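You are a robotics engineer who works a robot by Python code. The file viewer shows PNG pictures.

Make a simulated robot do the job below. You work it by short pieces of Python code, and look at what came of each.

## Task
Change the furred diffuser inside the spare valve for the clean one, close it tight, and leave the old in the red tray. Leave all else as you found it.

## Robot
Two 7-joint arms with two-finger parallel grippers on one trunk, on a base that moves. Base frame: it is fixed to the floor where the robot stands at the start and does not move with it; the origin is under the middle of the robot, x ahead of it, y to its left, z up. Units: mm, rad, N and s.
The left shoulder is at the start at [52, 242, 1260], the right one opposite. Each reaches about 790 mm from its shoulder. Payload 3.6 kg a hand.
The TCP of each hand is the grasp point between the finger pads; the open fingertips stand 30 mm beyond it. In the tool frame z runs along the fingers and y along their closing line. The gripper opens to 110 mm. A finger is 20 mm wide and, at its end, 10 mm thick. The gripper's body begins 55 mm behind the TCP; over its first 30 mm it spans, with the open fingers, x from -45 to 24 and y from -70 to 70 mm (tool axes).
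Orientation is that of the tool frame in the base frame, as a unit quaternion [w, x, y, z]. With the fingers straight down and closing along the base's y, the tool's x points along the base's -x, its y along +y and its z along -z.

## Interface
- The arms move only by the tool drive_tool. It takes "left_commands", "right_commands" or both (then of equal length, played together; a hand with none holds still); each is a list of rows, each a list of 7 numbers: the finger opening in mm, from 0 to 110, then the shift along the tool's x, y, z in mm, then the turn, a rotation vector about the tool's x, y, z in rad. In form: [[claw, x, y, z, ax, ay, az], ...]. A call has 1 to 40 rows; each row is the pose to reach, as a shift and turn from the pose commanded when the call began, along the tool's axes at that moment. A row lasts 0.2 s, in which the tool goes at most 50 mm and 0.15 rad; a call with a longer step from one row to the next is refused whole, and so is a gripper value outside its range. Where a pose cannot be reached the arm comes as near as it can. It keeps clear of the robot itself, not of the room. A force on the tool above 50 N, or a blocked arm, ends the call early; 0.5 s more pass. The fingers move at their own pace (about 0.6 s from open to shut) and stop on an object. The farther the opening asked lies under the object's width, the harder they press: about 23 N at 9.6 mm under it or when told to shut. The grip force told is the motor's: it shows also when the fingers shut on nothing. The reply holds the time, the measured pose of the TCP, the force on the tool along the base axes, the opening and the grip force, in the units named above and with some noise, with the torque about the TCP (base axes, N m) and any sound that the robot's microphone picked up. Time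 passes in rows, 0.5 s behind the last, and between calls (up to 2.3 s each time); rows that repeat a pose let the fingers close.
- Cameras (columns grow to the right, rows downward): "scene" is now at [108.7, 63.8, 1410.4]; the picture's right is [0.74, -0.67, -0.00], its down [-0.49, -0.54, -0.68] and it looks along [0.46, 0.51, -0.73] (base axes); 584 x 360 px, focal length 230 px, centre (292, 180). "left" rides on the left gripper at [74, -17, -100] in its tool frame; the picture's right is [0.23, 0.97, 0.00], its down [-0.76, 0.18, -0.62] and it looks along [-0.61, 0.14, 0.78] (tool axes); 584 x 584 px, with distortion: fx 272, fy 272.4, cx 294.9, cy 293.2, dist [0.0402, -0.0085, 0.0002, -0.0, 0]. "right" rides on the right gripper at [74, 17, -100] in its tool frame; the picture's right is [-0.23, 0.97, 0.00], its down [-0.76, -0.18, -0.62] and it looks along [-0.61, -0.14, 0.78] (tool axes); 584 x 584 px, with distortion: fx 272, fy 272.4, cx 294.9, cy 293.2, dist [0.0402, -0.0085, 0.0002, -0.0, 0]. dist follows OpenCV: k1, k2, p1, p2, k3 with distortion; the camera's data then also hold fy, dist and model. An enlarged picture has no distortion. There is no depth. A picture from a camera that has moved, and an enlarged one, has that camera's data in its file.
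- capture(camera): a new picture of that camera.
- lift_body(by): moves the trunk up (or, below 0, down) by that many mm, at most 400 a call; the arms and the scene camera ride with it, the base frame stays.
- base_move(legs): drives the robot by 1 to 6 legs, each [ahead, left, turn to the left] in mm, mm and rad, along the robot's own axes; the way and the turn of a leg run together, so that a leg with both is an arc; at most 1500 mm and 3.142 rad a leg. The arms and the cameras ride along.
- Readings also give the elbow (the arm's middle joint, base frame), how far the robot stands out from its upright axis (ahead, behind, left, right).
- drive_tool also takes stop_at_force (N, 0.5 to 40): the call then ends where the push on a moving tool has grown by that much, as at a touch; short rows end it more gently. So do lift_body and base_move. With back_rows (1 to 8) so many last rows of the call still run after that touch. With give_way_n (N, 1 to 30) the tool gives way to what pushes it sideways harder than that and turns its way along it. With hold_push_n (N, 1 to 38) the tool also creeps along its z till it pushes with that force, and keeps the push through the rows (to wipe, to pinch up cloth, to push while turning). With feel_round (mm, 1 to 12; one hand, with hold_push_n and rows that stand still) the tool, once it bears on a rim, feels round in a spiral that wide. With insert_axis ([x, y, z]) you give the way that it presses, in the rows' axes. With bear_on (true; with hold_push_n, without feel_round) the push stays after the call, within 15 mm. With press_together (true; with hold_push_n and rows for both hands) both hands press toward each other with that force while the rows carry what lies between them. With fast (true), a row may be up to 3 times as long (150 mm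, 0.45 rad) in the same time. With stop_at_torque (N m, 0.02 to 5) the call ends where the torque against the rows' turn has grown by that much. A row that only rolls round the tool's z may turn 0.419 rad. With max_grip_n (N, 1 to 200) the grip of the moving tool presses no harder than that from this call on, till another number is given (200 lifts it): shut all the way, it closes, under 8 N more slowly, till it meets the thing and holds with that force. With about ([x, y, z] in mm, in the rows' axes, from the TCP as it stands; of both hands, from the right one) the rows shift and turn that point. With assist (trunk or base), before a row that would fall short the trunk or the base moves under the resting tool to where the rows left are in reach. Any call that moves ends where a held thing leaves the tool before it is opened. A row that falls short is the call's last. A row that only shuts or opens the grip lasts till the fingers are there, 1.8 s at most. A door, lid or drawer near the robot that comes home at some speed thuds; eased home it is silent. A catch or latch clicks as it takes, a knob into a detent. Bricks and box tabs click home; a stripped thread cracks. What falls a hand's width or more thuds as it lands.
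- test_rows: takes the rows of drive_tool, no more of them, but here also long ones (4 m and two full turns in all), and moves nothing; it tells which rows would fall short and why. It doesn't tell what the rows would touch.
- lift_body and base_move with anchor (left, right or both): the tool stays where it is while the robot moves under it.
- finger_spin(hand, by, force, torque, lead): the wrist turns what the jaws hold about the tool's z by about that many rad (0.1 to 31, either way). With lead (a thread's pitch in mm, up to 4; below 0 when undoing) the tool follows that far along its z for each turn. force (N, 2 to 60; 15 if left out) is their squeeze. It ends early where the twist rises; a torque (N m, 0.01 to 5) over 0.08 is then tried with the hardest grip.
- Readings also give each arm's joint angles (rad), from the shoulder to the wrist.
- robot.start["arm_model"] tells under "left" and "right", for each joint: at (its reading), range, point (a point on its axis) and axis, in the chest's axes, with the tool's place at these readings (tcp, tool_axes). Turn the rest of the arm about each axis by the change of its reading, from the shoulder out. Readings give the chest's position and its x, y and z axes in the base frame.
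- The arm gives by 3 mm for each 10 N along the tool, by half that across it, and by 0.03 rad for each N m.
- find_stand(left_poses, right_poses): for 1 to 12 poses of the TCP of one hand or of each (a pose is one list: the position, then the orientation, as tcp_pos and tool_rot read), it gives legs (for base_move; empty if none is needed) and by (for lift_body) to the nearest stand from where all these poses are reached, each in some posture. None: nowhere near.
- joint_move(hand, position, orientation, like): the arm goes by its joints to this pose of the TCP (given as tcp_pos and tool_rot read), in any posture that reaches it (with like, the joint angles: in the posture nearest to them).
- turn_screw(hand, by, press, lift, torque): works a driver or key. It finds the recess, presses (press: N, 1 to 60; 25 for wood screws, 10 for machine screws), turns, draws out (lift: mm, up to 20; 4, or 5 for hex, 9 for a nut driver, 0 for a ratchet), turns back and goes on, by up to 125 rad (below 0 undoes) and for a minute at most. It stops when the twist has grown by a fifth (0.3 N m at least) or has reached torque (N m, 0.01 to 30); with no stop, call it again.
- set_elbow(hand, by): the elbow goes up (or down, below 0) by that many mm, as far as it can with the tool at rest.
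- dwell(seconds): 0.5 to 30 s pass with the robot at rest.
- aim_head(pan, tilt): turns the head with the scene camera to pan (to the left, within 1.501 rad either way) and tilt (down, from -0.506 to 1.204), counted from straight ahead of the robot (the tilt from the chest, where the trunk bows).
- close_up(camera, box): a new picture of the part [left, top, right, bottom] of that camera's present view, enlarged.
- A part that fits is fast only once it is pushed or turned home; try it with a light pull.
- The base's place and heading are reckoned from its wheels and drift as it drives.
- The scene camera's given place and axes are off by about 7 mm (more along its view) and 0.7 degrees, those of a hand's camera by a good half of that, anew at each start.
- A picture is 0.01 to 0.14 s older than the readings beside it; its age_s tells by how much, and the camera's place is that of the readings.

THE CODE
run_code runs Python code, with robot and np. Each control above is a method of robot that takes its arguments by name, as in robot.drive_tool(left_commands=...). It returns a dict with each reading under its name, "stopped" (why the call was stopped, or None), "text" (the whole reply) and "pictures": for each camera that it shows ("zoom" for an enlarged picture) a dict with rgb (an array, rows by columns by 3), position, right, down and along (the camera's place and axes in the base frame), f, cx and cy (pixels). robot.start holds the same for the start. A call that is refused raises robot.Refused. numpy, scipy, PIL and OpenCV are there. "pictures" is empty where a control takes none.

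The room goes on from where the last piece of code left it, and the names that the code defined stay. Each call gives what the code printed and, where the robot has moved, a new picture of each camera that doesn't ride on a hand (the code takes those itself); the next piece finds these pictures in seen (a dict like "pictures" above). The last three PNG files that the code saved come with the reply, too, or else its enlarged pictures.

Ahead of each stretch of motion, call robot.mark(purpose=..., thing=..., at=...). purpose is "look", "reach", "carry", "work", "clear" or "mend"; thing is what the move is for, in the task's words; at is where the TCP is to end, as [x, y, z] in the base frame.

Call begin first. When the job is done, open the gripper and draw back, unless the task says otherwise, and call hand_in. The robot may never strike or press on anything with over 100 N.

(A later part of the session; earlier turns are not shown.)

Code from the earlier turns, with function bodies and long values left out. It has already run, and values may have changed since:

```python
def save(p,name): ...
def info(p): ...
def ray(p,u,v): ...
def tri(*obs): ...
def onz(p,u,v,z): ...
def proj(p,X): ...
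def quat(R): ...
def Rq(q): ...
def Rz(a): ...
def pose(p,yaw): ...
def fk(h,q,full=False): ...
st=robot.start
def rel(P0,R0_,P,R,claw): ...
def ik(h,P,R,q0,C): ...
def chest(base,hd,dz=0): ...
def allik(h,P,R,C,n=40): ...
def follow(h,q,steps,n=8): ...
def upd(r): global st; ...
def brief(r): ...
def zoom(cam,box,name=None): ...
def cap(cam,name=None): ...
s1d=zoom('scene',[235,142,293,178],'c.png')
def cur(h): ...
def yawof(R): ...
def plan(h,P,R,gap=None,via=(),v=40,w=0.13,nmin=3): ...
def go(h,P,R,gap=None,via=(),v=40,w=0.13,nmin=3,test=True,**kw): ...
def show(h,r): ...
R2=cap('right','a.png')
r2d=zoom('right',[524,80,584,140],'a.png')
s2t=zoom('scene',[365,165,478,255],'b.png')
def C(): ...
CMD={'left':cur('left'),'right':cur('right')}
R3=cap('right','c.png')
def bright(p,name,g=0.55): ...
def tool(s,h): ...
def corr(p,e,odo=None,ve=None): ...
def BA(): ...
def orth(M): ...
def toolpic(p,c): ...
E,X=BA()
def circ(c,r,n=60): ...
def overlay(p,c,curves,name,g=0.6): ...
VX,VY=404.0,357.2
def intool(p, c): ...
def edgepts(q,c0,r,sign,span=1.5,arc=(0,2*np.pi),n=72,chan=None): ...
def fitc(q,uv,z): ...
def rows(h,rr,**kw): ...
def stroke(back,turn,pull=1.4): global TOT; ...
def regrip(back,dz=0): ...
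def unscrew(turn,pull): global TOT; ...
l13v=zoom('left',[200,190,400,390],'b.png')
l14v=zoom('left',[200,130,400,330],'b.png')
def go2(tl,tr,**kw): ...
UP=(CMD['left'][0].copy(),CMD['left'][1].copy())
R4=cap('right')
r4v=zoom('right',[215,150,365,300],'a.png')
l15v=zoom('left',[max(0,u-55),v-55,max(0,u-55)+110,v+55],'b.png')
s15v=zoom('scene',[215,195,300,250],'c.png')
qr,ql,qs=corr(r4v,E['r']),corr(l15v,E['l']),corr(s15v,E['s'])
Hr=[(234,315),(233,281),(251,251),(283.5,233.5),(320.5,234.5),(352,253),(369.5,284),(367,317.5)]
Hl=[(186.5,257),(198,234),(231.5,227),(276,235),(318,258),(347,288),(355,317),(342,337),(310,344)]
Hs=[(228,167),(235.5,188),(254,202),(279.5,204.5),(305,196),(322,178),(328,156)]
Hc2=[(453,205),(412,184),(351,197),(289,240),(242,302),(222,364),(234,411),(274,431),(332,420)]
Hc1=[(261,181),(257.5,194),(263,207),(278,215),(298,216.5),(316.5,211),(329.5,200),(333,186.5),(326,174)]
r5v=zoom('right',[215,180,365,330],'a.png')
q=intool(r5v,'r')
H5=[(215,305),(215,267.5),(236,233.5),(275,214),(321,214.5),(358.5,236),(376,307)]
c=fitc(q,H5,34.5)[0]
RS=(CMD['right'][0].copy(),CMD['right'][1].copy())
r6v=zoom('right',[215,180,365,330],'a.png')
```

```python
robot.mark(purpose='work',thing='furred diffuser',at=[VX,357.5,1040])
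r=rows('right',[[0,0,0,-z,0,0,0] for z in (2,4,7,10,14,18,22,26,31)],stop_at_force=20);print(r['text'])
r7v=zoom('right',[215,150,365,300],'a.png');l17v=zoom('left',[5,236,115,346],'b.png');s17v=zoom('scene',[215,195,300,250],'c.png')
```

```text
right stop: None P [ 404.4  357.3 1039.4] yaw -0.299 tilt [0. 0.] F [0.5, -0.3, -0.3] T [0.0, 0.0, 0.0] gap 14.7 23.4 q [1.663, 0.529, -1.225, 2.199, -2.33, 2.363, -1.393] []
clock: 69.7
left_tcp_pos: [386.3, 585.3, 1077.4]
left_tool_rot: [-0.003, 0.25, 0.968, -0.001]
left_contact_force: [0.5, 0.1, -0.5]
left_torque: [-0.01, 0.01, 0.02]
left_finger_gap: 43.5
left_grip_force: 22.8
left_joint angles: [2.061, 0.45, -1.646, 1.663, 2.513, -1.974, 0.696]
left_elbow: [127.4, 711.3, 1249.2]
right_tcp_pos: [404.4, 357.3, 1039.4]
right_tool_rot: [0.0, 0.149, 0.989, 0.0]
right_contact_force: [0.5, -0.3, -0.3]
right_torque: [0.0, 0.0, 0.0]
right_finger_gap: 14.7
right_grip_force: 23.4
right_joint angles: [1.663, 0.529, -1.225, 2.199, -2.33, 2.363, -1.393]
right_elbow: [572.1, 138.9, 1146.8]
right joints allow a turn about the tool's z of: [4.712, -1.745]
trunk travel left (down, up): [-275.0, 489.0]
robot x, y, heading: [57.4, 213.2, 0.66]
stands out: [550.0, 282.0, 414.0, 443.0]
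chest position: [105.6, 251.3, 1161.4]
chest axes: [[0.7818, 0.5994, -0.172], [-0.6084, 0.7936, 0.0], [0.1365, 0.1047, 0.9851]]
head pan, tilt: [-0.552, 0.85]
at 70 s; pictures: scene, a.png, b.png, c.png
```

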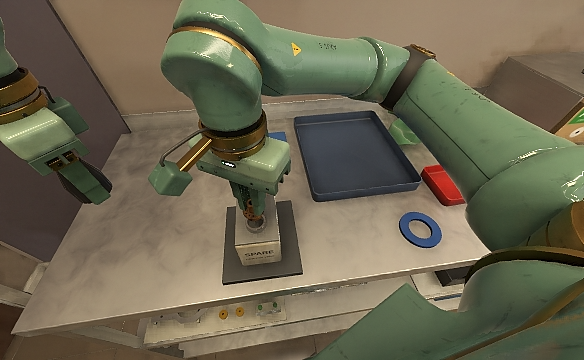

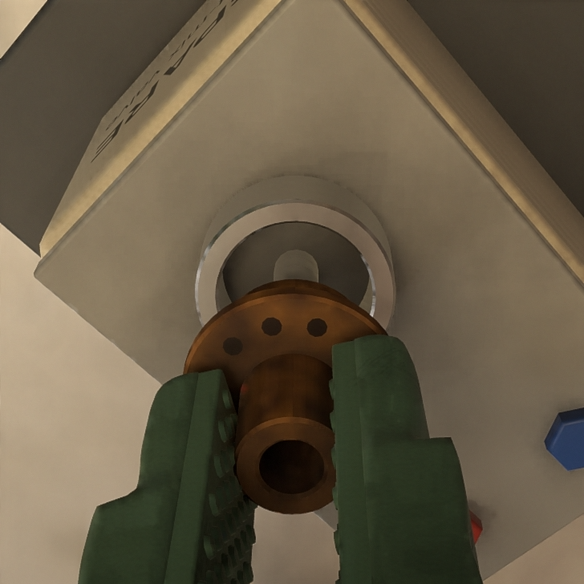

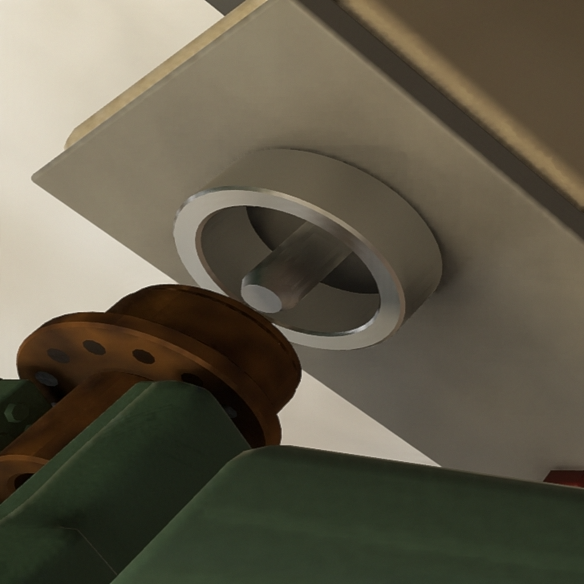

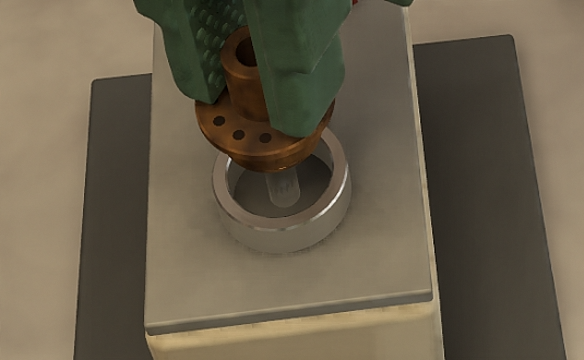

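```python
RU=(CMD['right'][0].copy(),CMD['right'][1].copy());STRU=st
q=corr(s2t,E['s'])
print(tri((q,275,192),(corr(R2,E['r']),212,249)),tri((q,464,158),(corr(R2,E['r']),179,309),(corr(R3,E['r']),158,353)))
cs=np.array([onz(q,u,v,885) for u,v in [(275,192),(464,158),(373,47),(198,72)]]);print(cs,cs.mean(0))
TC=cs.mean(0)
robot.mark(purpose='carry',thing='furred diffuser',at=[float(TC[0]),float(TC[1]),911])
r=go('right',[TC[0],TC[1],930],-0.9,via=[[414,338,1050],[470,215,1045],[TC[0]-14,TC[1]+30,975]])
R8=cap('right','a.png');s18=zoom('scene',[400,130,545,220],'b.png')
```

```text
(array([560.47, -52.18, 870.64]), [2.6, 2.6]) (array([ 595.63, -186.73,  883.3 ]), [1.4, 0.4, 1.3])
[[ 551.28  -46.94  885.  ]
 [ 592.76 -183.82  885.  ]
 [ 694.56 -155.76  885.  ]
 [ 655.58  -17.42  885.  ]] [ 623.54 -100.99  885.  ]
right stop: None P [ 621.1 -101.3  928.8] yaw -0.896 tilt [-4. -3.] F [-0.1, 0.0, 0.0] T [-0.01, 0.01, 0.0] gap 14.7 23.2 q [1.426, 2.002, -1.51, 1.904, -1.983, 1.567, -2.15] []
at 74 s; pictures: scene, a.png, b.png
```

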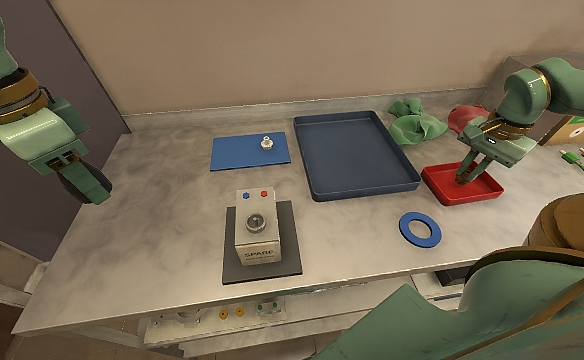

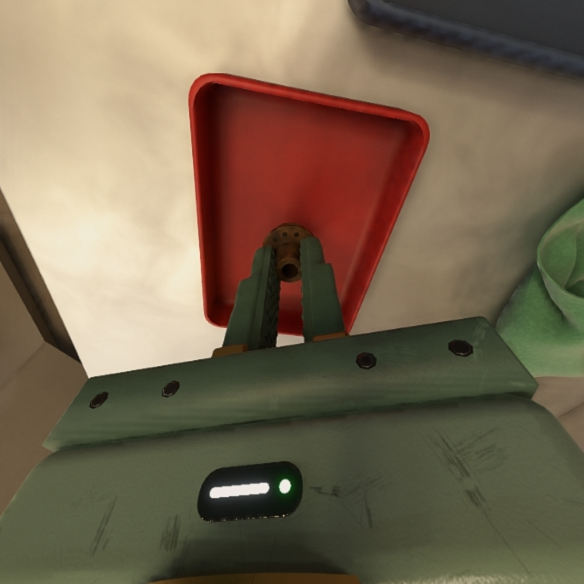

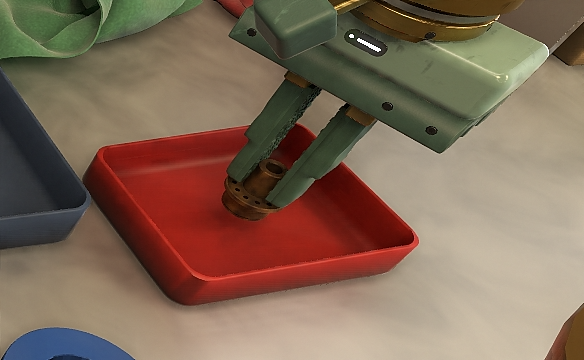

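```python
l18v=zoom('left',[5,236,115,346],'c.png');s18v=zoom('scene',[215,195,300,250]);s18d=zoom('scene',[238,126,296,162])
r=rows('right',[[0,0,0,z,0,0,0] for z in (4,8,11,13,15,17,19,21,23,25,27)],stop_at_force=3)
r9v=zoom('right',[215,150,365,300],'a.png');s19=zoom('scene',[400,130,545,220],'b.png')
```

```text
right stop: stopped in row 7 (right hand): the force on the tool changed by as much as was asked; the commanded pose now lies on the row's line, as far along as the tool got P [622.7 -98.6 913.6] yaw -0.898 tilt [-1. -2.] F [-0.9, 0.5, 2.3] T [0.0, -0.07, 0.0] gap 14.7 23.6 q [1.422, 1.984, -1.557, 1.894, -1.976, 1.506, -2.122] []
at 76 s; pictures: scene, c.png, a.png, b.png
```

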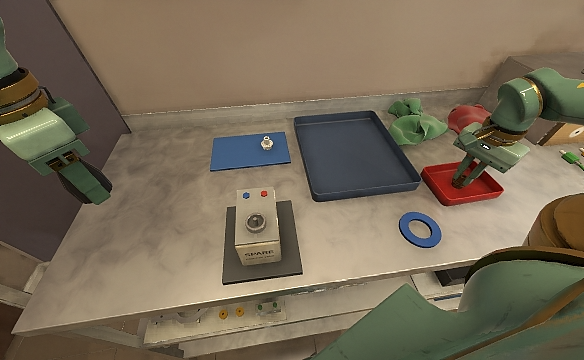

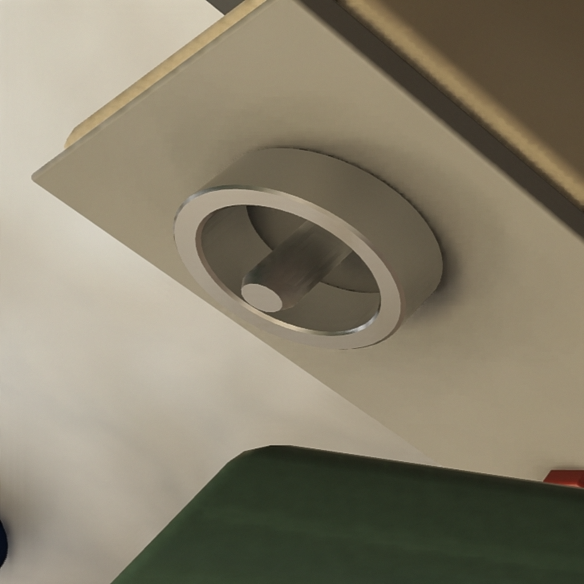

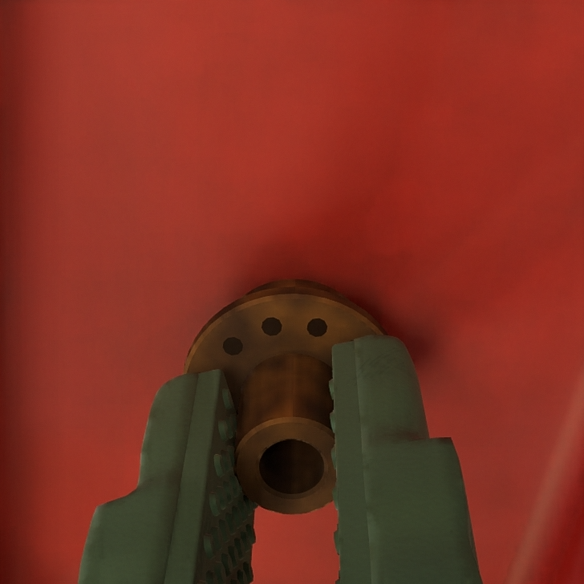

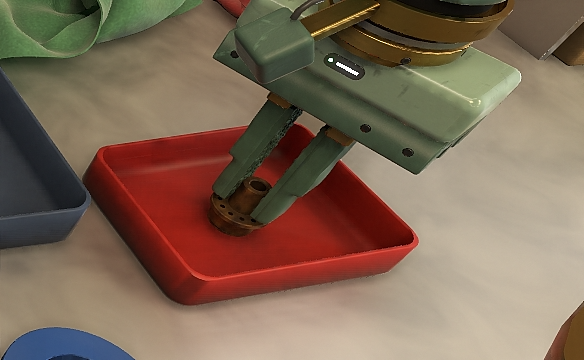

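```python
P=CMD['right'][0].copy()
robot.mark(purpose='clear',thing='furred diffuser',at=[float(x) for x in P])
r=rows('right',[[36,0,0,0,0,0,0]])
robot.mark(purpose='reach',thing='clean diffuser',at=[718,401,913])
r=go('right',[718,401,945],-0.3,gap=42,via=[P+[0,0,25],P+[8,40,58],[705,335,972]])
R10=cap('right');r10v=zoom('right',[215,150,365,300],'a.png');s20=zoom('scene',[400,130,545,220],'b.png')
```

```text
right stop: None P [ 622.9 -100.4  913.6] yaw -0.898 tilt [-4. -3.] F [0.1, 0.7, -0.1] T [-0.04, -0.02, 0.03] gap 35.2 0.0 q [1.422, 1.983, -1.559, 1.894, -1.977, 1.506, -2.122] ['left_mean force: [0.14, 0.13, -0.49]', 'right_mean force: [-0.07, -0.03, 0.37]']
right stop: None P [716.3 398.2 946.3] yaw -0.303 tilt [-5. -5.] F [0.3, -0.6, 0.9] T [-0.01, -0.01, 0.0] gap 41.6 0.1 q [1.607, 0.485, -1.354, 0.979, -2.419, 2.004, -2.375] []
at 80 s; pictures: scene, a.png, b.png
```

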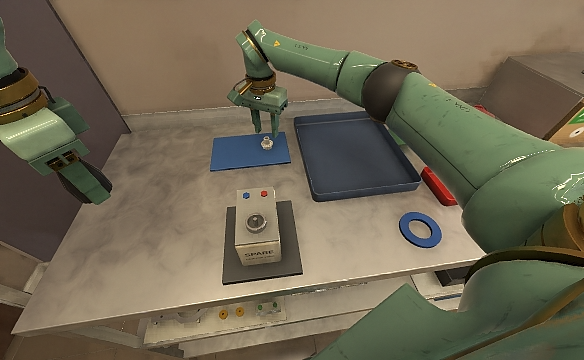

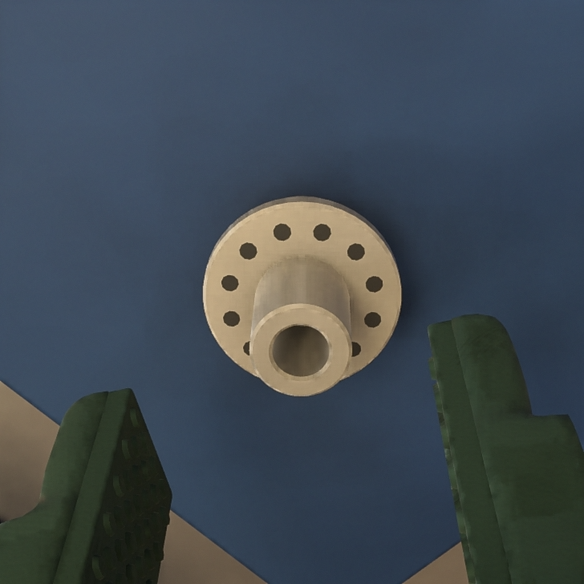

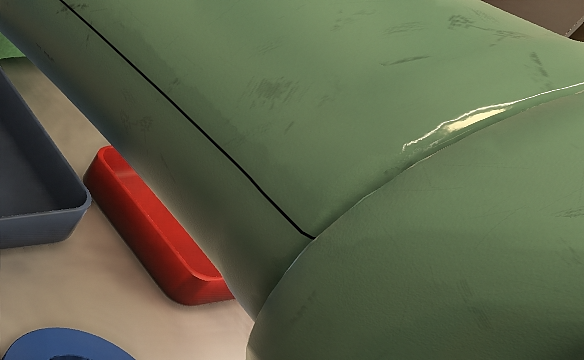

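```python
q=intool(r10v,'r');H10=[(231.5,319),(229.5,283.5),(248,251),(282,232),(322,232.5),(355.5,252),(374.5,284.5),(372.5,320)]
for z in (64,66,68,70): print(z,fitc(q,H10,z)[0],onz(q,300.5,350.5,z-18))
print('old in hand',onz(intool(r6v,'r'),291,350,16.5),onz(intool(r7v,'r'),291,466,16.5),toolpic(R10,'r')[0])
zf=np.interp(12.54,[fitc(q,H10,z)[0][2] for z in (55,80)],[55,80]);c=fitc(q,H10,zf)[0];print(zf,c)
Pm,Rm=cur('right');d=Rm@np.array([c[0],c[1],zf])-CMD['right'][1]@np.array([-0.3,0,34.5]);print(d)
if 62<zf<71:
    r=go('right',CMD['right'][0]+d,-0.3,gap=28,v=14)
    r11v=zoom('right',[215,180,365,330],'a.png');s21=zoom('scene',[238,126,296,162],'b.png')
```

```text
64 [ 1.8   1.59 12.61] [ 1.94  1.52 46.  ]
66 [ 0.91  1.36 12.76] [ 0.94  1.27 48.  ]
68 [ 0.01  1.13 12.91] [-0.06  1.01 50.  ]
70 [-0.89  0.9  13.05] [-1.07  0.75 52.  ]
old in hand [ 0.11 -0.   16.5 ] [ 0.04 -0.02 16.5 ] [718.43 397.84 945.67]
63.08608133424898 [ 2.21  1.69 12.54]
[ -2.2    2.03 -28.59]
right stop: None P [715.  400.2 916.3] yaw -0.301 tilt [-2.  2.] F [0.5, 0.7, -0.8] T [-0.01, -0.01, 0.01] gap 28.6 0.1 q [1.546, 0.482, -1.34, 0.981, -2.417, 1.932, -2.334] []
at 82 s; pictures: scene, a.png, b.png
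```

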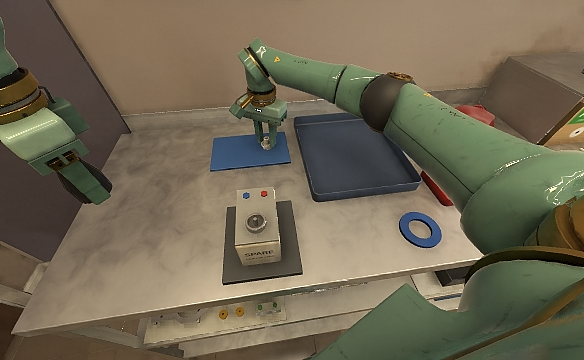

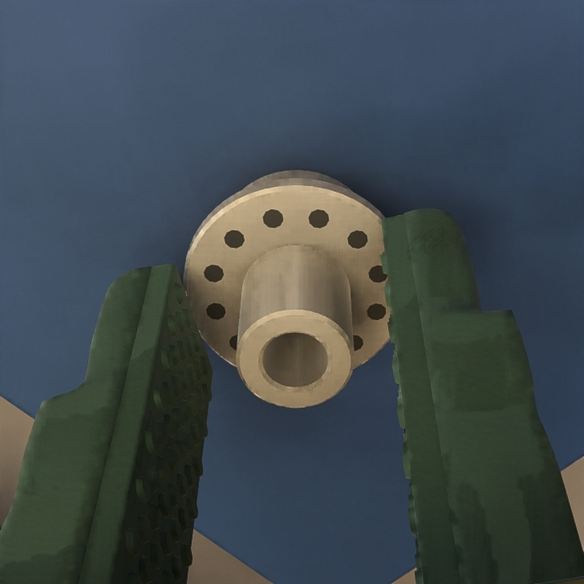

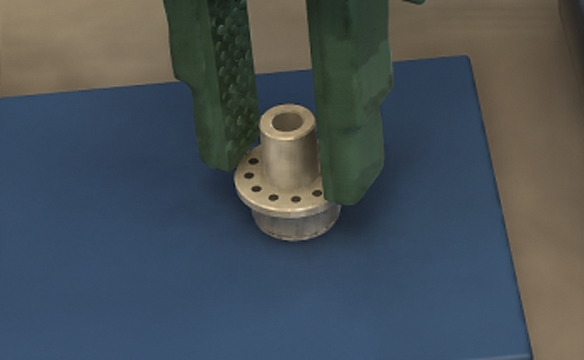

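```python
q=intool(r11v,'r');H11=[(215.5,311.5),(213.5,273),(234,239),(273,218.5),(319,218.5),(357.5,239.5),(376,311.5)]
zf=np.interp(12.54,[fitc(q,H11,z)[0][2] for z in (25,45)],[25,45]);c=fitc(q,H11,zf)[0];print(zf,c,onz(q,295,359,zf-18))
r=rows('right',[[23,c[0],c[1],0,0,0,0]]+[[0,c[0],c[1],0,0,0,0]]*2)
r12v=zoom('right',[215,180,365,330],'c.png')
if 13<r['right_finger_gap']<17 and r['right_grip_force']>15:
    P=CMD['right'][0].copy()
    robot.mark(purpose='carry',thing='clean diffuser',at=[405,358,1008])
    r=go('right',[405,358,1040],-0.3,via=[P+[-3,0,25],[640,391,1015],[500,370,1054],[420,359.5,1050]])
    r13v=zoom('right',[215,150,365,300],'a.png');l19v=zoom('left',[5,236,115,346],'b.png');s22v=zoom('scene',[215,195,300,250],'c.png')
```

```text
32.96304421998222 [-0.65  0.29 12.54] [-0.45  0.44 14.96]
right stop: None P [715.5 399.8 917.2] yaw -0.301 tilt [-2.  0.] F [0.2, -0.2, -0.7] T [-0.01, -0.03, -0.01] gap 14.6 23.0 q [1.55, 0.478, -1.342, 0.974, -2.416, 1.934, -2.34] ['left_mean force: [-0.16, 0.38, 0.0]', 'right_mean force: [-0.42, -0.29, 0.36]']
right stop: None P [ 405.7  355.4 1040.5] yaw -0.301 tilt [-2.  0.] F [-1.5, 0.5, -1.0] T [0.02, -0.03, 0.01] gap 14.6 23.1 q [1.658, 0.534, -1.216, 2.206, -2.332, 2.37, -1.398] []
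at 86 s; pictures: scene, a.png, b.png, c.png
```

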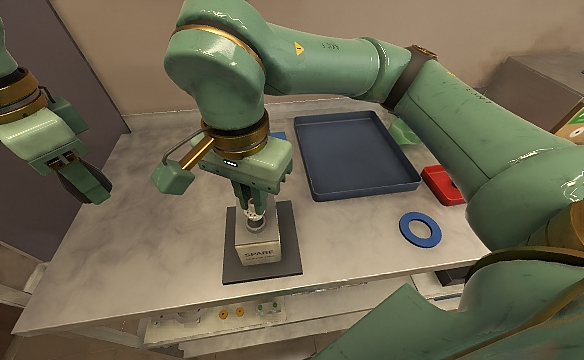

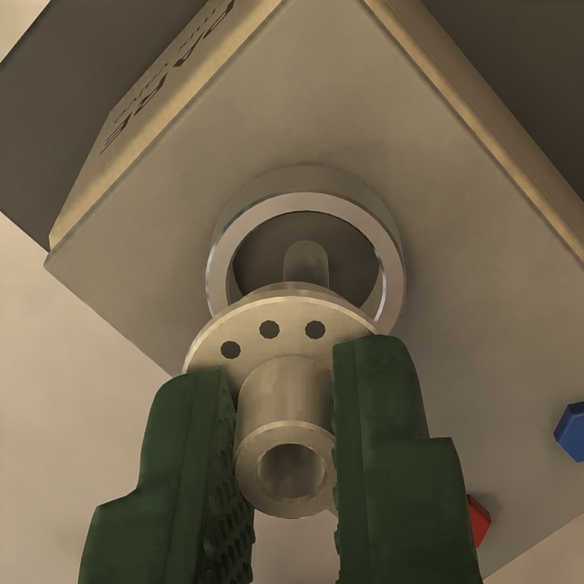

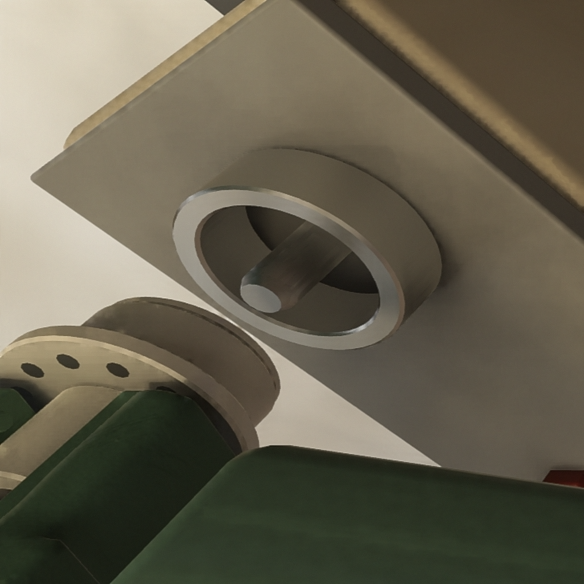

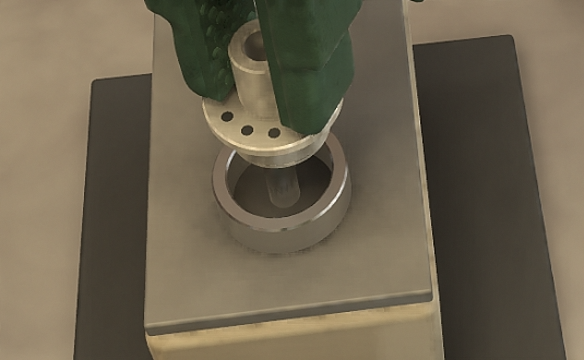

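```python
def collar(p,ztcp):
    q=intool(p,'r');z=ztcp-972.0;c=np.array([0,0,z])
    for k in range(2):
        uv=edgepts(q,c,14.3,1,span=3.5 if k==0 else 1.0,arc=(-1.1,1.4),n=50);f=fitc(q,uv,z);c=np.r_[f[0][:2],z]
    return f
print('old',collar(r7v,1039.4),'now',collar(r13v,1040.5))
o,d=ray(corr(l18v,E['l']),261,297);print('pin top',o+d*(358.5-o[1])/d[1])
print('in hand',onz(intool(r13v,'r'),290,471,15))
d=np.array([405.1,358.1,1032])-cur('right')[0]
r=go('right',CMD['right'][0]+d,-0.3,v=5)
r14v=zoom('right',[215,150,365,300],'a.png');l20v=zoom('left',[5,236,115,346],'b.png');s23v=zoom('scene',[215,195,300,250],'c.png')
print(collar(r14v,cur('right')[0][2]))
```

```text
old (array([ 1.15,  0.18, 13.82]), np.float64(0.0226687024392902)) now (array([ 2.03,  2.22, 13.85]), np.float64(0.02012903450445158))
pin top [403.42 358.5  977.05]
in hand [ 0.25 -0.09 15.  ]
right stop: None P [ 403.7  357.5 1032.4] yaw -0.301 tilt [-2.  2.] F [-0.1, 0.0, 1.0] T [0.02, -0.02, 0.04] gap 14.6 23.2 q [1.642, 0.529, -1.23, 2.204, -2.346, 2.353, -1.386] []
(array([-0.17, -0.22, 13.87]), np.float64(0.018704498999068342))
at 87 s; pictures: scene, a.png, b.png, c.png
```

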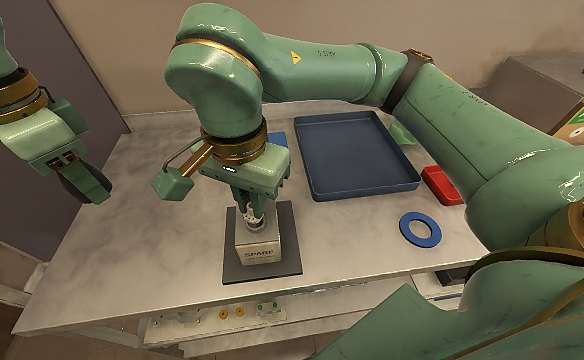

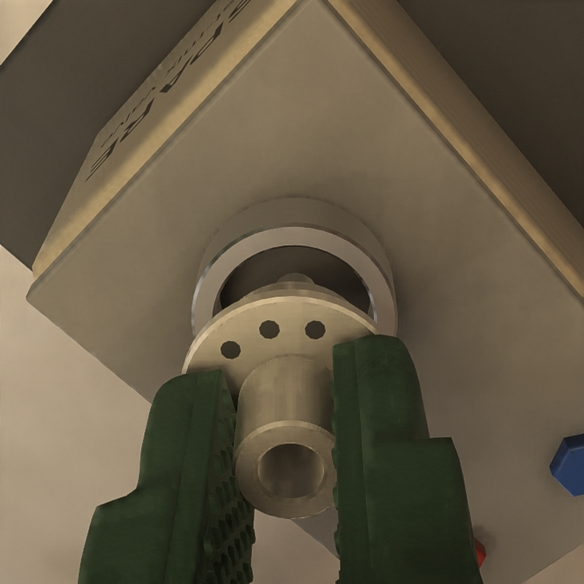

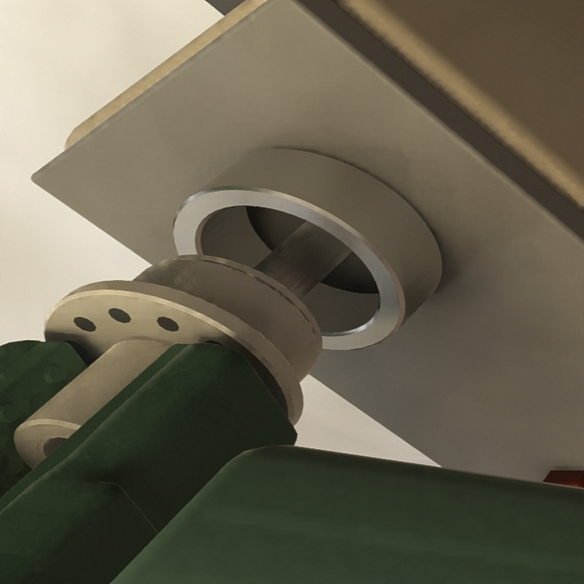

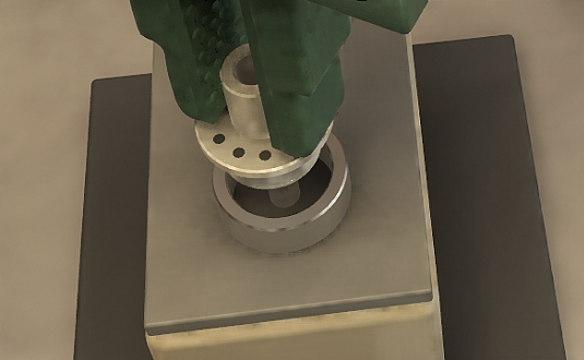

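```python
d=CMD['right'][1].T@np.array([1.6,0.3,0])
r=rows('right',[[0,d[0],d[1],z,0,0,0] for z in (1,2.5,4,6,8,10,12,14,16,18,20,22,24,26)],stop_at_force=6);print(r['text'])
r15v=zoom('right',[215,180,365,330],'a.png');l21v=zoom('left',[5,236,115,346],'b.png');s24v=zoom('scene',[215,195,300,250],'c.png')
```

```text
right stop: stopped in row 14 (right hand): the force on the tool changed by as much as was asked; the commanded pose now lies on the row's line, as far along as the tool got P [ 405.2  358.6 1007.6] yaw -0.301 tilt [-2.  0.] F [-1.7, -1.6, 2.4] T [-0.03, 0.03, 0.03] gap 14.6 23.5 q [1.593, 0.541, -1.269, 2.217, -2.381, 2.304, -1.368] []
clock: 90.7
left_tcp_pos: [386.1, 585.1, 1077.5]
left_tool_rot: [-0.003, 0.25, 0.968, -0.001]
left_contact_force: [0.6, 0.6, 0.5]
left_torque: [-0.02, -0.02, 0.02]
left_finger_gap: 43.5
left_grip_force: 22.8
left_joint angles: [2.059, 0.45, -1.646, 1.663, 2.512, -1.974, 0.696]
left_elbow: [129.8, 714.2, 1245.1]
right_tcp_pos: [405.2, 358.6, 1007.6]
right_tool_rot: [-0.001, 0.15, 0.989, 0.0]
right_contact_force: [-1.7, -1.6, 2.4]
right_torque: [-0.03, 0.03, 0.03]
right_finger_gap: 14.6
right_grip_force: 23.5
right_joint angles: [1.593, 0.541, -1.269, 2.217, -2.381, 2.304, -1.368]
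right_elbow: [571.6, 133.0, 1125.2]
right joints allow a turn about the tool's z of: [4.712, -1.92]
trunk travel left (down, up): [-274.0, 489.0]
robot x, y, heading: [57.3, 213.2, 0.66]
stands out: [550.0, 282.0, 414.0, 446.0]
chest position: [105.3, 251.1, 1161.5]
chest axes: [[0.7818, 0.5995, -0.1717], [-0.6085, 0.7935, 0.0001], [0.1362, 0.1044, 0.9852]]
head pan, tilt: [-0.552, 0.85]
stopped in row 14 (right hand): the force on the tool changed by as much as was asked; the commanded pose now lies on the row's line, as far along as the tool got
at 91 s; pictures: scene, a.png, b.png, c.png
```

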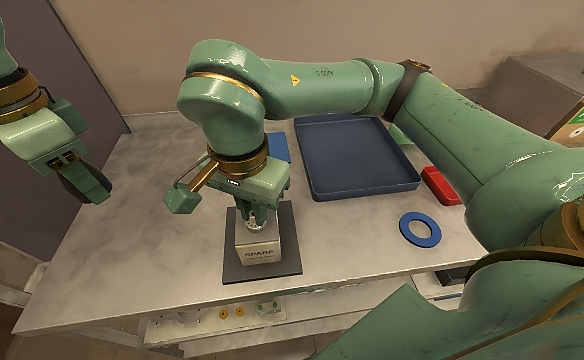

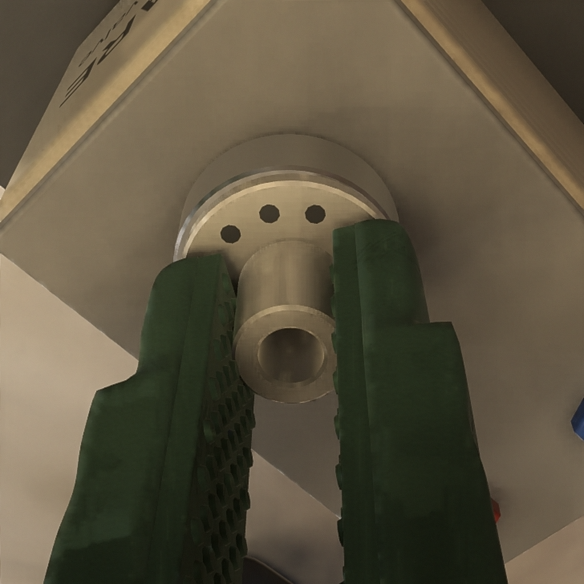

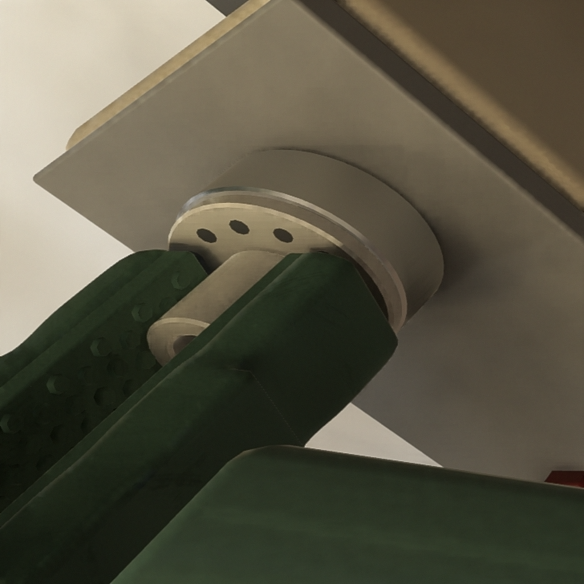

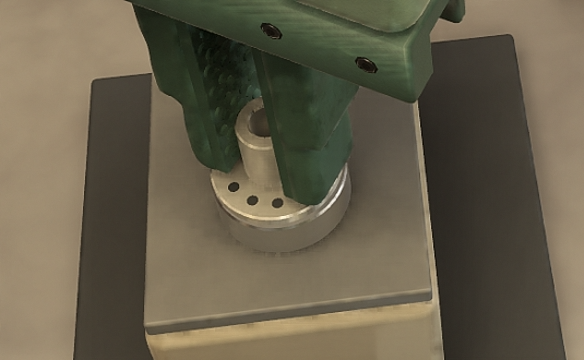

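```python
robot.mark(purpose='work',thing='clean diffuser',at=[405,358,1007])
d=CMD['right'][1].T@np.array([-.25,-.25,0])
r=rows('right',[[0,d[0],d[1],z,0,0,0] for z in (1.5,3,4.5,4.5,4.5)],stop_at_force=22);print([l for l in r['text'].split('\n') if not l.startswith(('left','right'))])
r16v=zoom('right',[215,180,365,330],'a.png');l22v=zoom('left',[5,236,115,346],'b.png')
```

```text
right stop: None P [ 405.   358.6 1007.6] yaw -0.301 tilt [0. 2.] F [1.9, -2.1, 13.1] T [-0.09, -0.04, 0.03] gap 14.6 23.2 q [1.595, 0.539, -1.271, 2.218, -2.382, 2.302, -1.365] ['left_mean force: [-0.09, -0.3, -0.52]', 'right_mean force: [2.35, -1.91, 12.06]']
['clock: 91.8', 'trunk travel left (down, up): [-274.0, 489.0]', 'robot x, y, heading: [57.4, 213.2, 0.66]', 'stands out: [550.0, 282.0, 414.0, 445.0]', 'chest position: [105.2, 250.8, 1161.6]', 'chest axes: [[0.7819, 0.5994, -0.1714], [-0.6084, 0.7936, 0.0002], [0.1361, 0.1041, 0.9852]]', 'head pan, tilt: [-0.552, 0.85]']
at 92 s; pictures: scene, a.png, b.png
```

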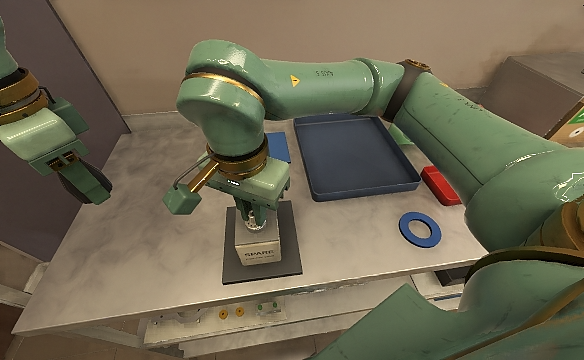

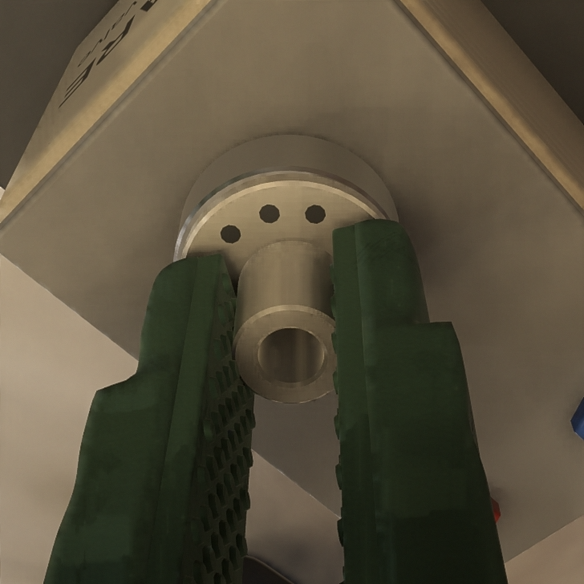

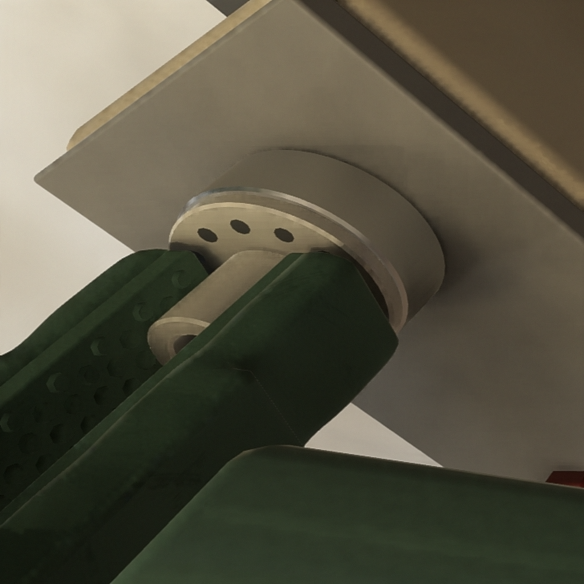

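```python
r=rows('right',[[0,0,0,z,0,0,0] for z in (-2.5,-4.2,-5.2,-5.2,-5.2,-5.2)])
r17v=zoom('right',[215,180,365,330],'a.png');l23v=zoom('left',[5,236,115,346],'b.png')
```

```text
right stop: None P [ 406.   357.7 1008.7] yaw -0.301 tilt [-2.  0.] F [1.0, -1.4, 0.4] T [-0.06, 0.0, 0.01] gap 14.6 23.4 q [1.599, 0.539, -1.269, 2.218, -2.377, 2.304, -1.365] ['left_mean force: [-0.18, -0.11, -0.28]', 'right_mean force: [0.53, -0.98, -0.28]']
at 93 s; pictures: scene, a.png, b.png
```

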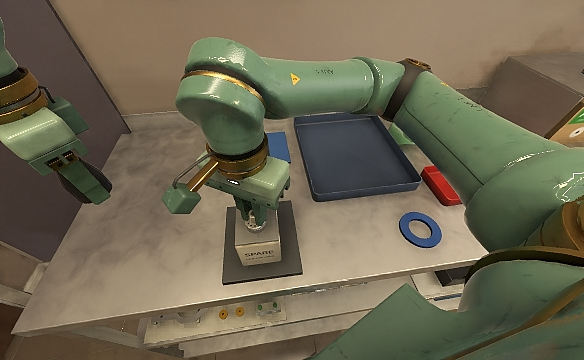

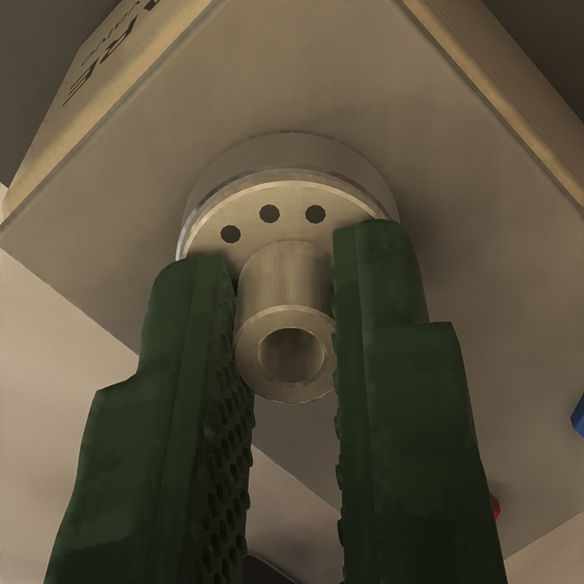

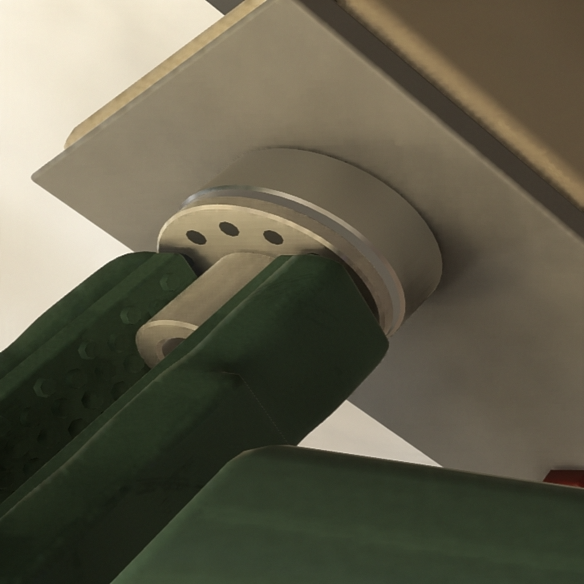

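```python
robot.mark(purpose='work',thing='clean diffuser',at=[405,358,1007])
r=rows('right',[[0,0.2,0,z,0,0,0] for z in (-4,-9,-14,-18,-19,-16,-12,-8,-5,-2,0,1.5,3,4.5)],stop_at_force=8)
if cur('right')[0][2]<1008.6:
    r=rows('right',[[0,0,0,z,0,0,0] for z in (2,4,6,8,9,9,9)],stop_at_force=34);print([l for l in r['text'].split('\n') if not l.startswith(('left','right'))])
r18v=zoom('right',[215,180,365,330],'a.png');l24v=zoom('left',[5,236,115,346],'b.png')
```

```text
right stop: stopped in row 14 (right hand): the force on the tool changed by as much as was asked; the commanded pose now lies on the row's line, as far along as the tool got P [ 405.3  358.6 1007. ] yaw -0.301 tilt [-2.  0.] F [-1.8, -2.1, 1.7] T [0.01, 0.01, 0.03] gap 14.6 22.9 q [1.602, 0.543, -1.279, 2.217, -2.367, 2.286, -1.358] []
right stop: None P [ 404.9  358.2 1005.1] yaw -0.301 tilt [-1.  4.] F [-0.2, -1.4, 20.3] T [-0.09, 0.03, 0.09] gap 14.6 22.9 q [1.599, 0.545, -1.285, 2.218, -2.37, 2.279, -1.356] ['left_mean force: [-0.27, -0.41, -0.09]', 'right_mean force: [0.55, -1.93, 19.31]']
['clock: 98.4', 'trunk travel left (down, up): [-275.0, 489.0]', 'robot x, y, heading: [57.3, 213.2, 0.66]', 'stands out: [549.0, 282.0, 414.0, 446.0]', 'chest position: [103.0, 250.5, 1161.4]', 'chest axes: [[0.7819, 0.5995, -0.1708], [-0.6085, 0.7936, -0.0001], [0.1355, 0.104, 0.9853]]', 'head pan, tilt: [-0.552, 0.85]']
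at 98 s; pictures: scene, a.png, b.png
```

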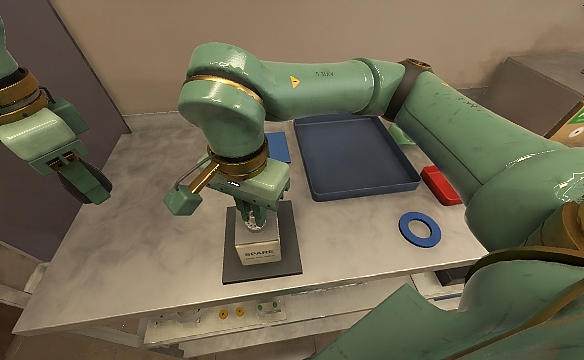

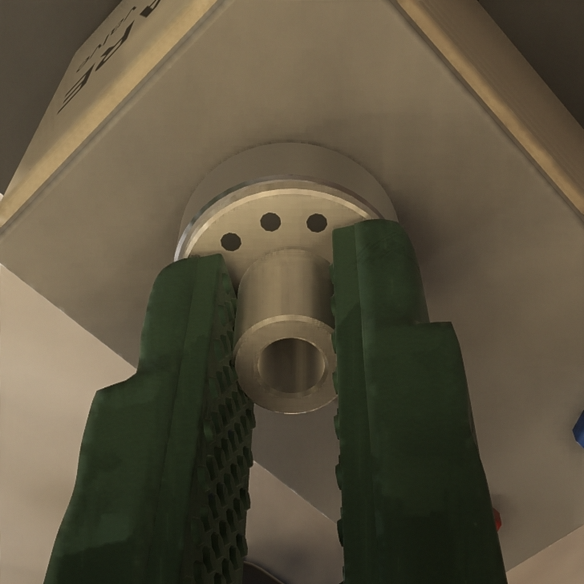

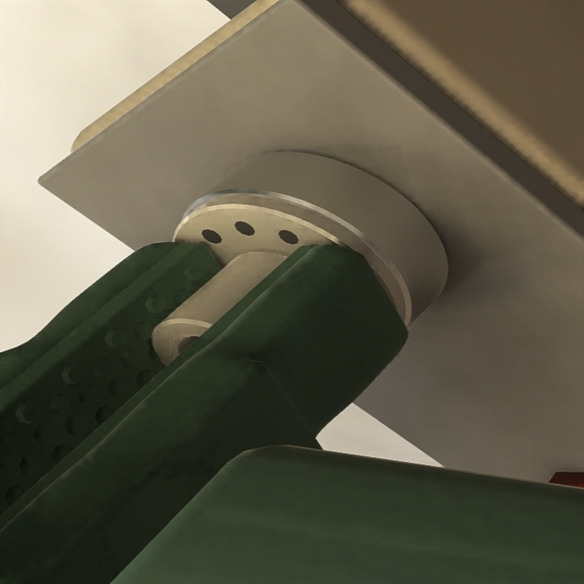

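```python
r=rows('right',[[0,0,0,z,0,0,0] for z in (-3,-5.5,-7,-7,-7)])
l25v=zoom('left',[5,236,115,346],'b.png')
```

```text
right stop: None P [ 405.1  358.3 1005.1] yaw -0.299 tilt [-2.  0.] F [0.0, -0.4, 1.0] T [-0.01, 0.04, 0.0] gap 14.6 23.1 q [1.6, 0.545, -1.285, 2.218, -2.367, 2.279, -1.353] ['left_mean force: [0.14, 0.03, -0.11]', 'right_mean force: [-0.63, -0.93, 0.85]']
at 100 s; pictures: scene, b.png
```

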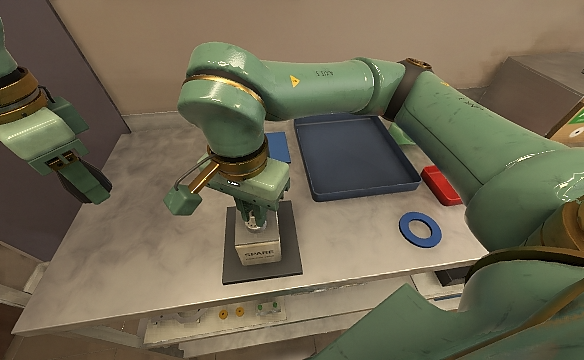

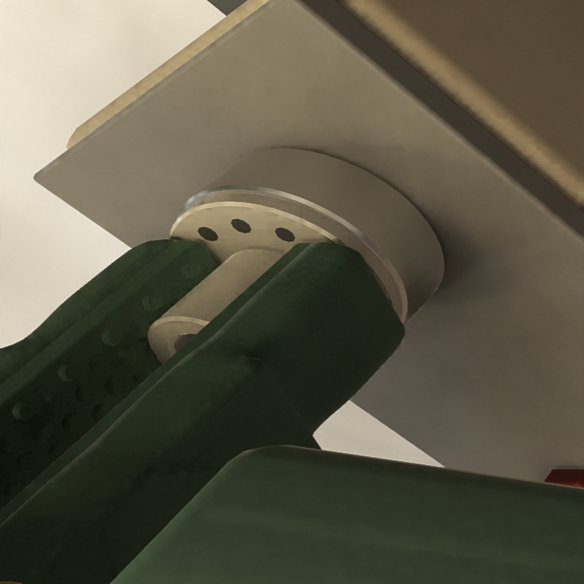

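```python
r=rows('right',[[0,0,0,z,0,0,0] for z in (-0.9,-0.9,-0.9)])
l26v=zoom('left',[5,236,115,346],'b.png')
```

```text
right stop: None P [ 404.2  357.7 1005.8] yaw -0.299 tilt [-2.  0.] F [0.1, -1.4, 0.4] T [-0.04, 0.04, 0.0] gap 14.6 23.1 q [1.602, 0.545, -1.285, 2.217, -2.365, 2.281, -1.353] ['left_mean force: [0.45, -0.02, -0.32]', 'right_mean force: [-1.57, -0.67, -0.53]']
at 100 s; pictures: scene, b.png
```

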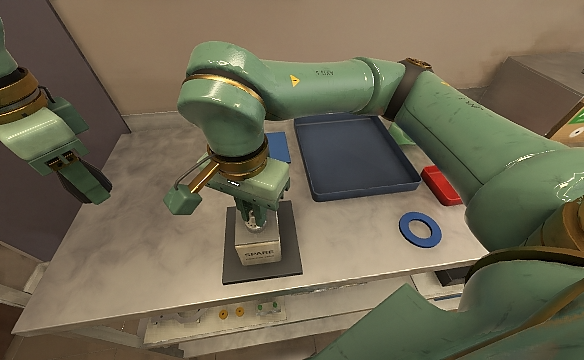

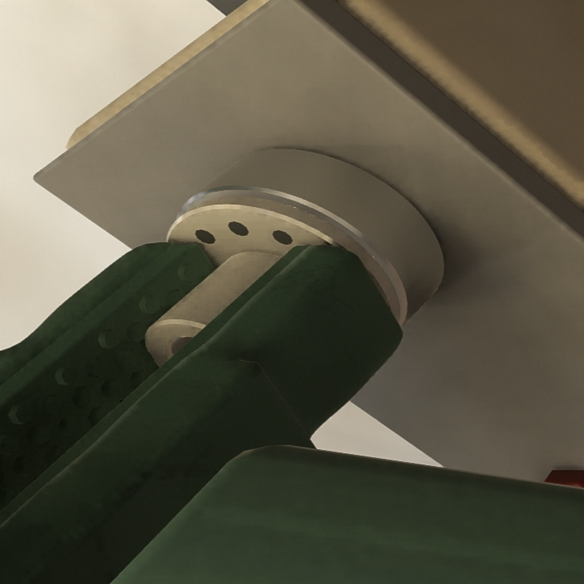

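```python
r=rows('right',[[0,0,0,1.6,0,0,0]])
robot.mark(purpose='clear',thing='clean diffuser',at=[545,140,1060])
r=rows('right',[[40,0,0,0,0,0,0]])
l27v=zoom('left',[5,236,115,346],'a.png')
P=CMD['right'][0].copy()
robot.mark(purpose='carry',thing='nozzle of the spare valve',at=[VX,VY,1000])
r=go2((UP[0],-0.61,0),([545,140,1060],-0.5,50,[P+[0,-1,24],P+[14,-28,46]]))
l28v=zoom('left',[200,130,400,330],'b.png');s28v=zoom('scene',[215,195,300,250],'c.png')
```

```text
right stop: None P [ 403.9  357.7 1006.2] yaw -0.299 tilt [-2.  2.] F [0.5, 0.1, 2.0] T [-0.04, -0.03, 0.01] gap 14.6 23.3 q [1.602, 0.543, -1.285, 2.22, -2.368, 2.279, -1.349] []
right stop: None P [ 404.8  358.5 1005.6] yaw -0.299 tilt [-2.  2.] F [0.3, 0.4, 0.8] T [0.01, -0.02, -0.02] gap 40.4 0.1 q [1.6, 0.545, -1.286, 2.222, -2.368, 2.278, -1.347] ['left_mean force: [-0.12, 0.33, -0.26]', 'right_mean force: [-0.02, -0.07, 0.84]']
left stop: None P [ 401.5  356.6 1052.2] yaw -0.612 tilt [-10.  -5.] F [0.4, 0.4, 0.5] T [0.01, 0.0, 0.03] gap 43.5 23.5 q [2.096, -0.07, -1.628, 1.653, 2.473, -1.765, 0.972] []
right stop: None P [ 544.2  138.5 1061.4] yaw -0.499 tilt [3. 5.] F [0.1, -0.4, -0.1] T [0.02, -0.01, 0.03] gap 50.1 0.1 q [1.726, 1.464, -1.185, 2.299, -2.185, 2.327, -1.979] []
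at 104 s; pictures: scene, a.png, b.png, c.png
```

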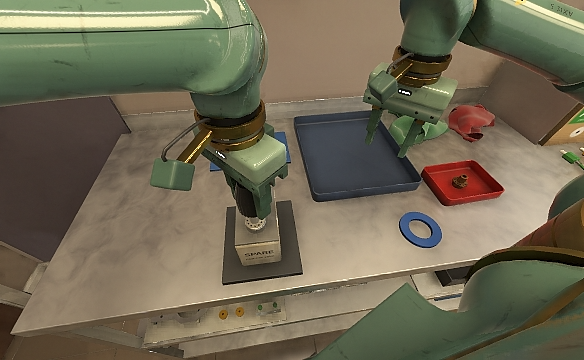

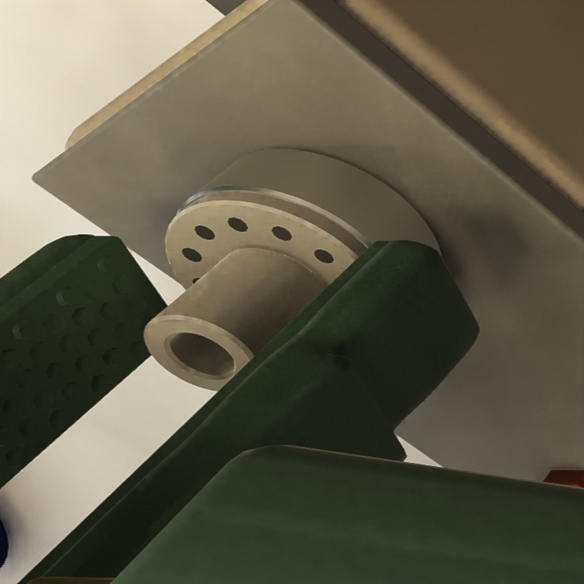

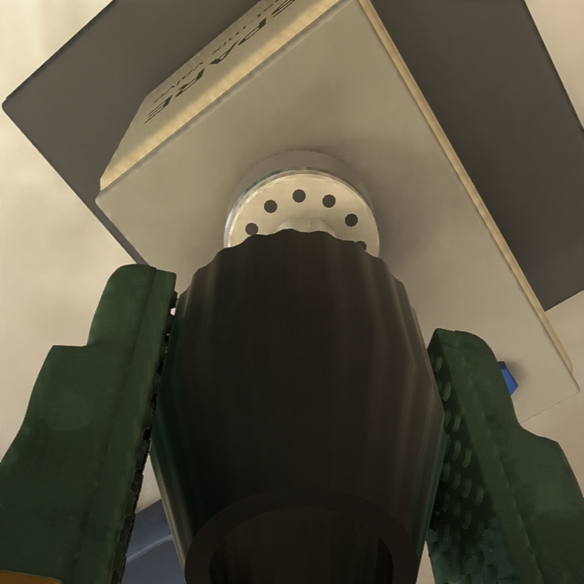

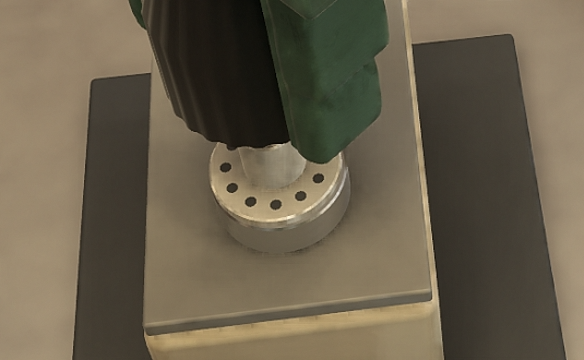

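```python
r=go('left',[UP[0][0]+0.8,UP[0][1]+0.5,1015],-0.61,v=12)
l29v=zoom('left',[200,190,400,390],'b.png');s29v=zoom('scene',[215,205,300,260],'c.png')
def lc(p,pts,zt):
    q=intool(p,'l');return [onz(q,u,v,zt-957.4)[:2] for u,v in pts]
print('seat',lc(l13v,[(31,123)],1000.5),'up',lc(l14v,[(81,191)],1050.9),'back',lc(l28v,[(95,199)],1052.2))
```

```text
left stop: None P [ 404.4  355.6 1016.7] yaw -0.612 tilt [-10.  -5.] F [-0.7, 0.4, -0.1] T [0.01, 0.0, -0.03] gap 43.5 23.2 q [2.026, -0.079, -1.67, 1.672, 2.375, -1.712, 0.97] []
seat [array([ -6.96, -48.41])] up [array([ -5.09, -48.69])] back [array([ -6.77, -45.53])]
at 105 s; pictures: scene, b.png, c.png
```

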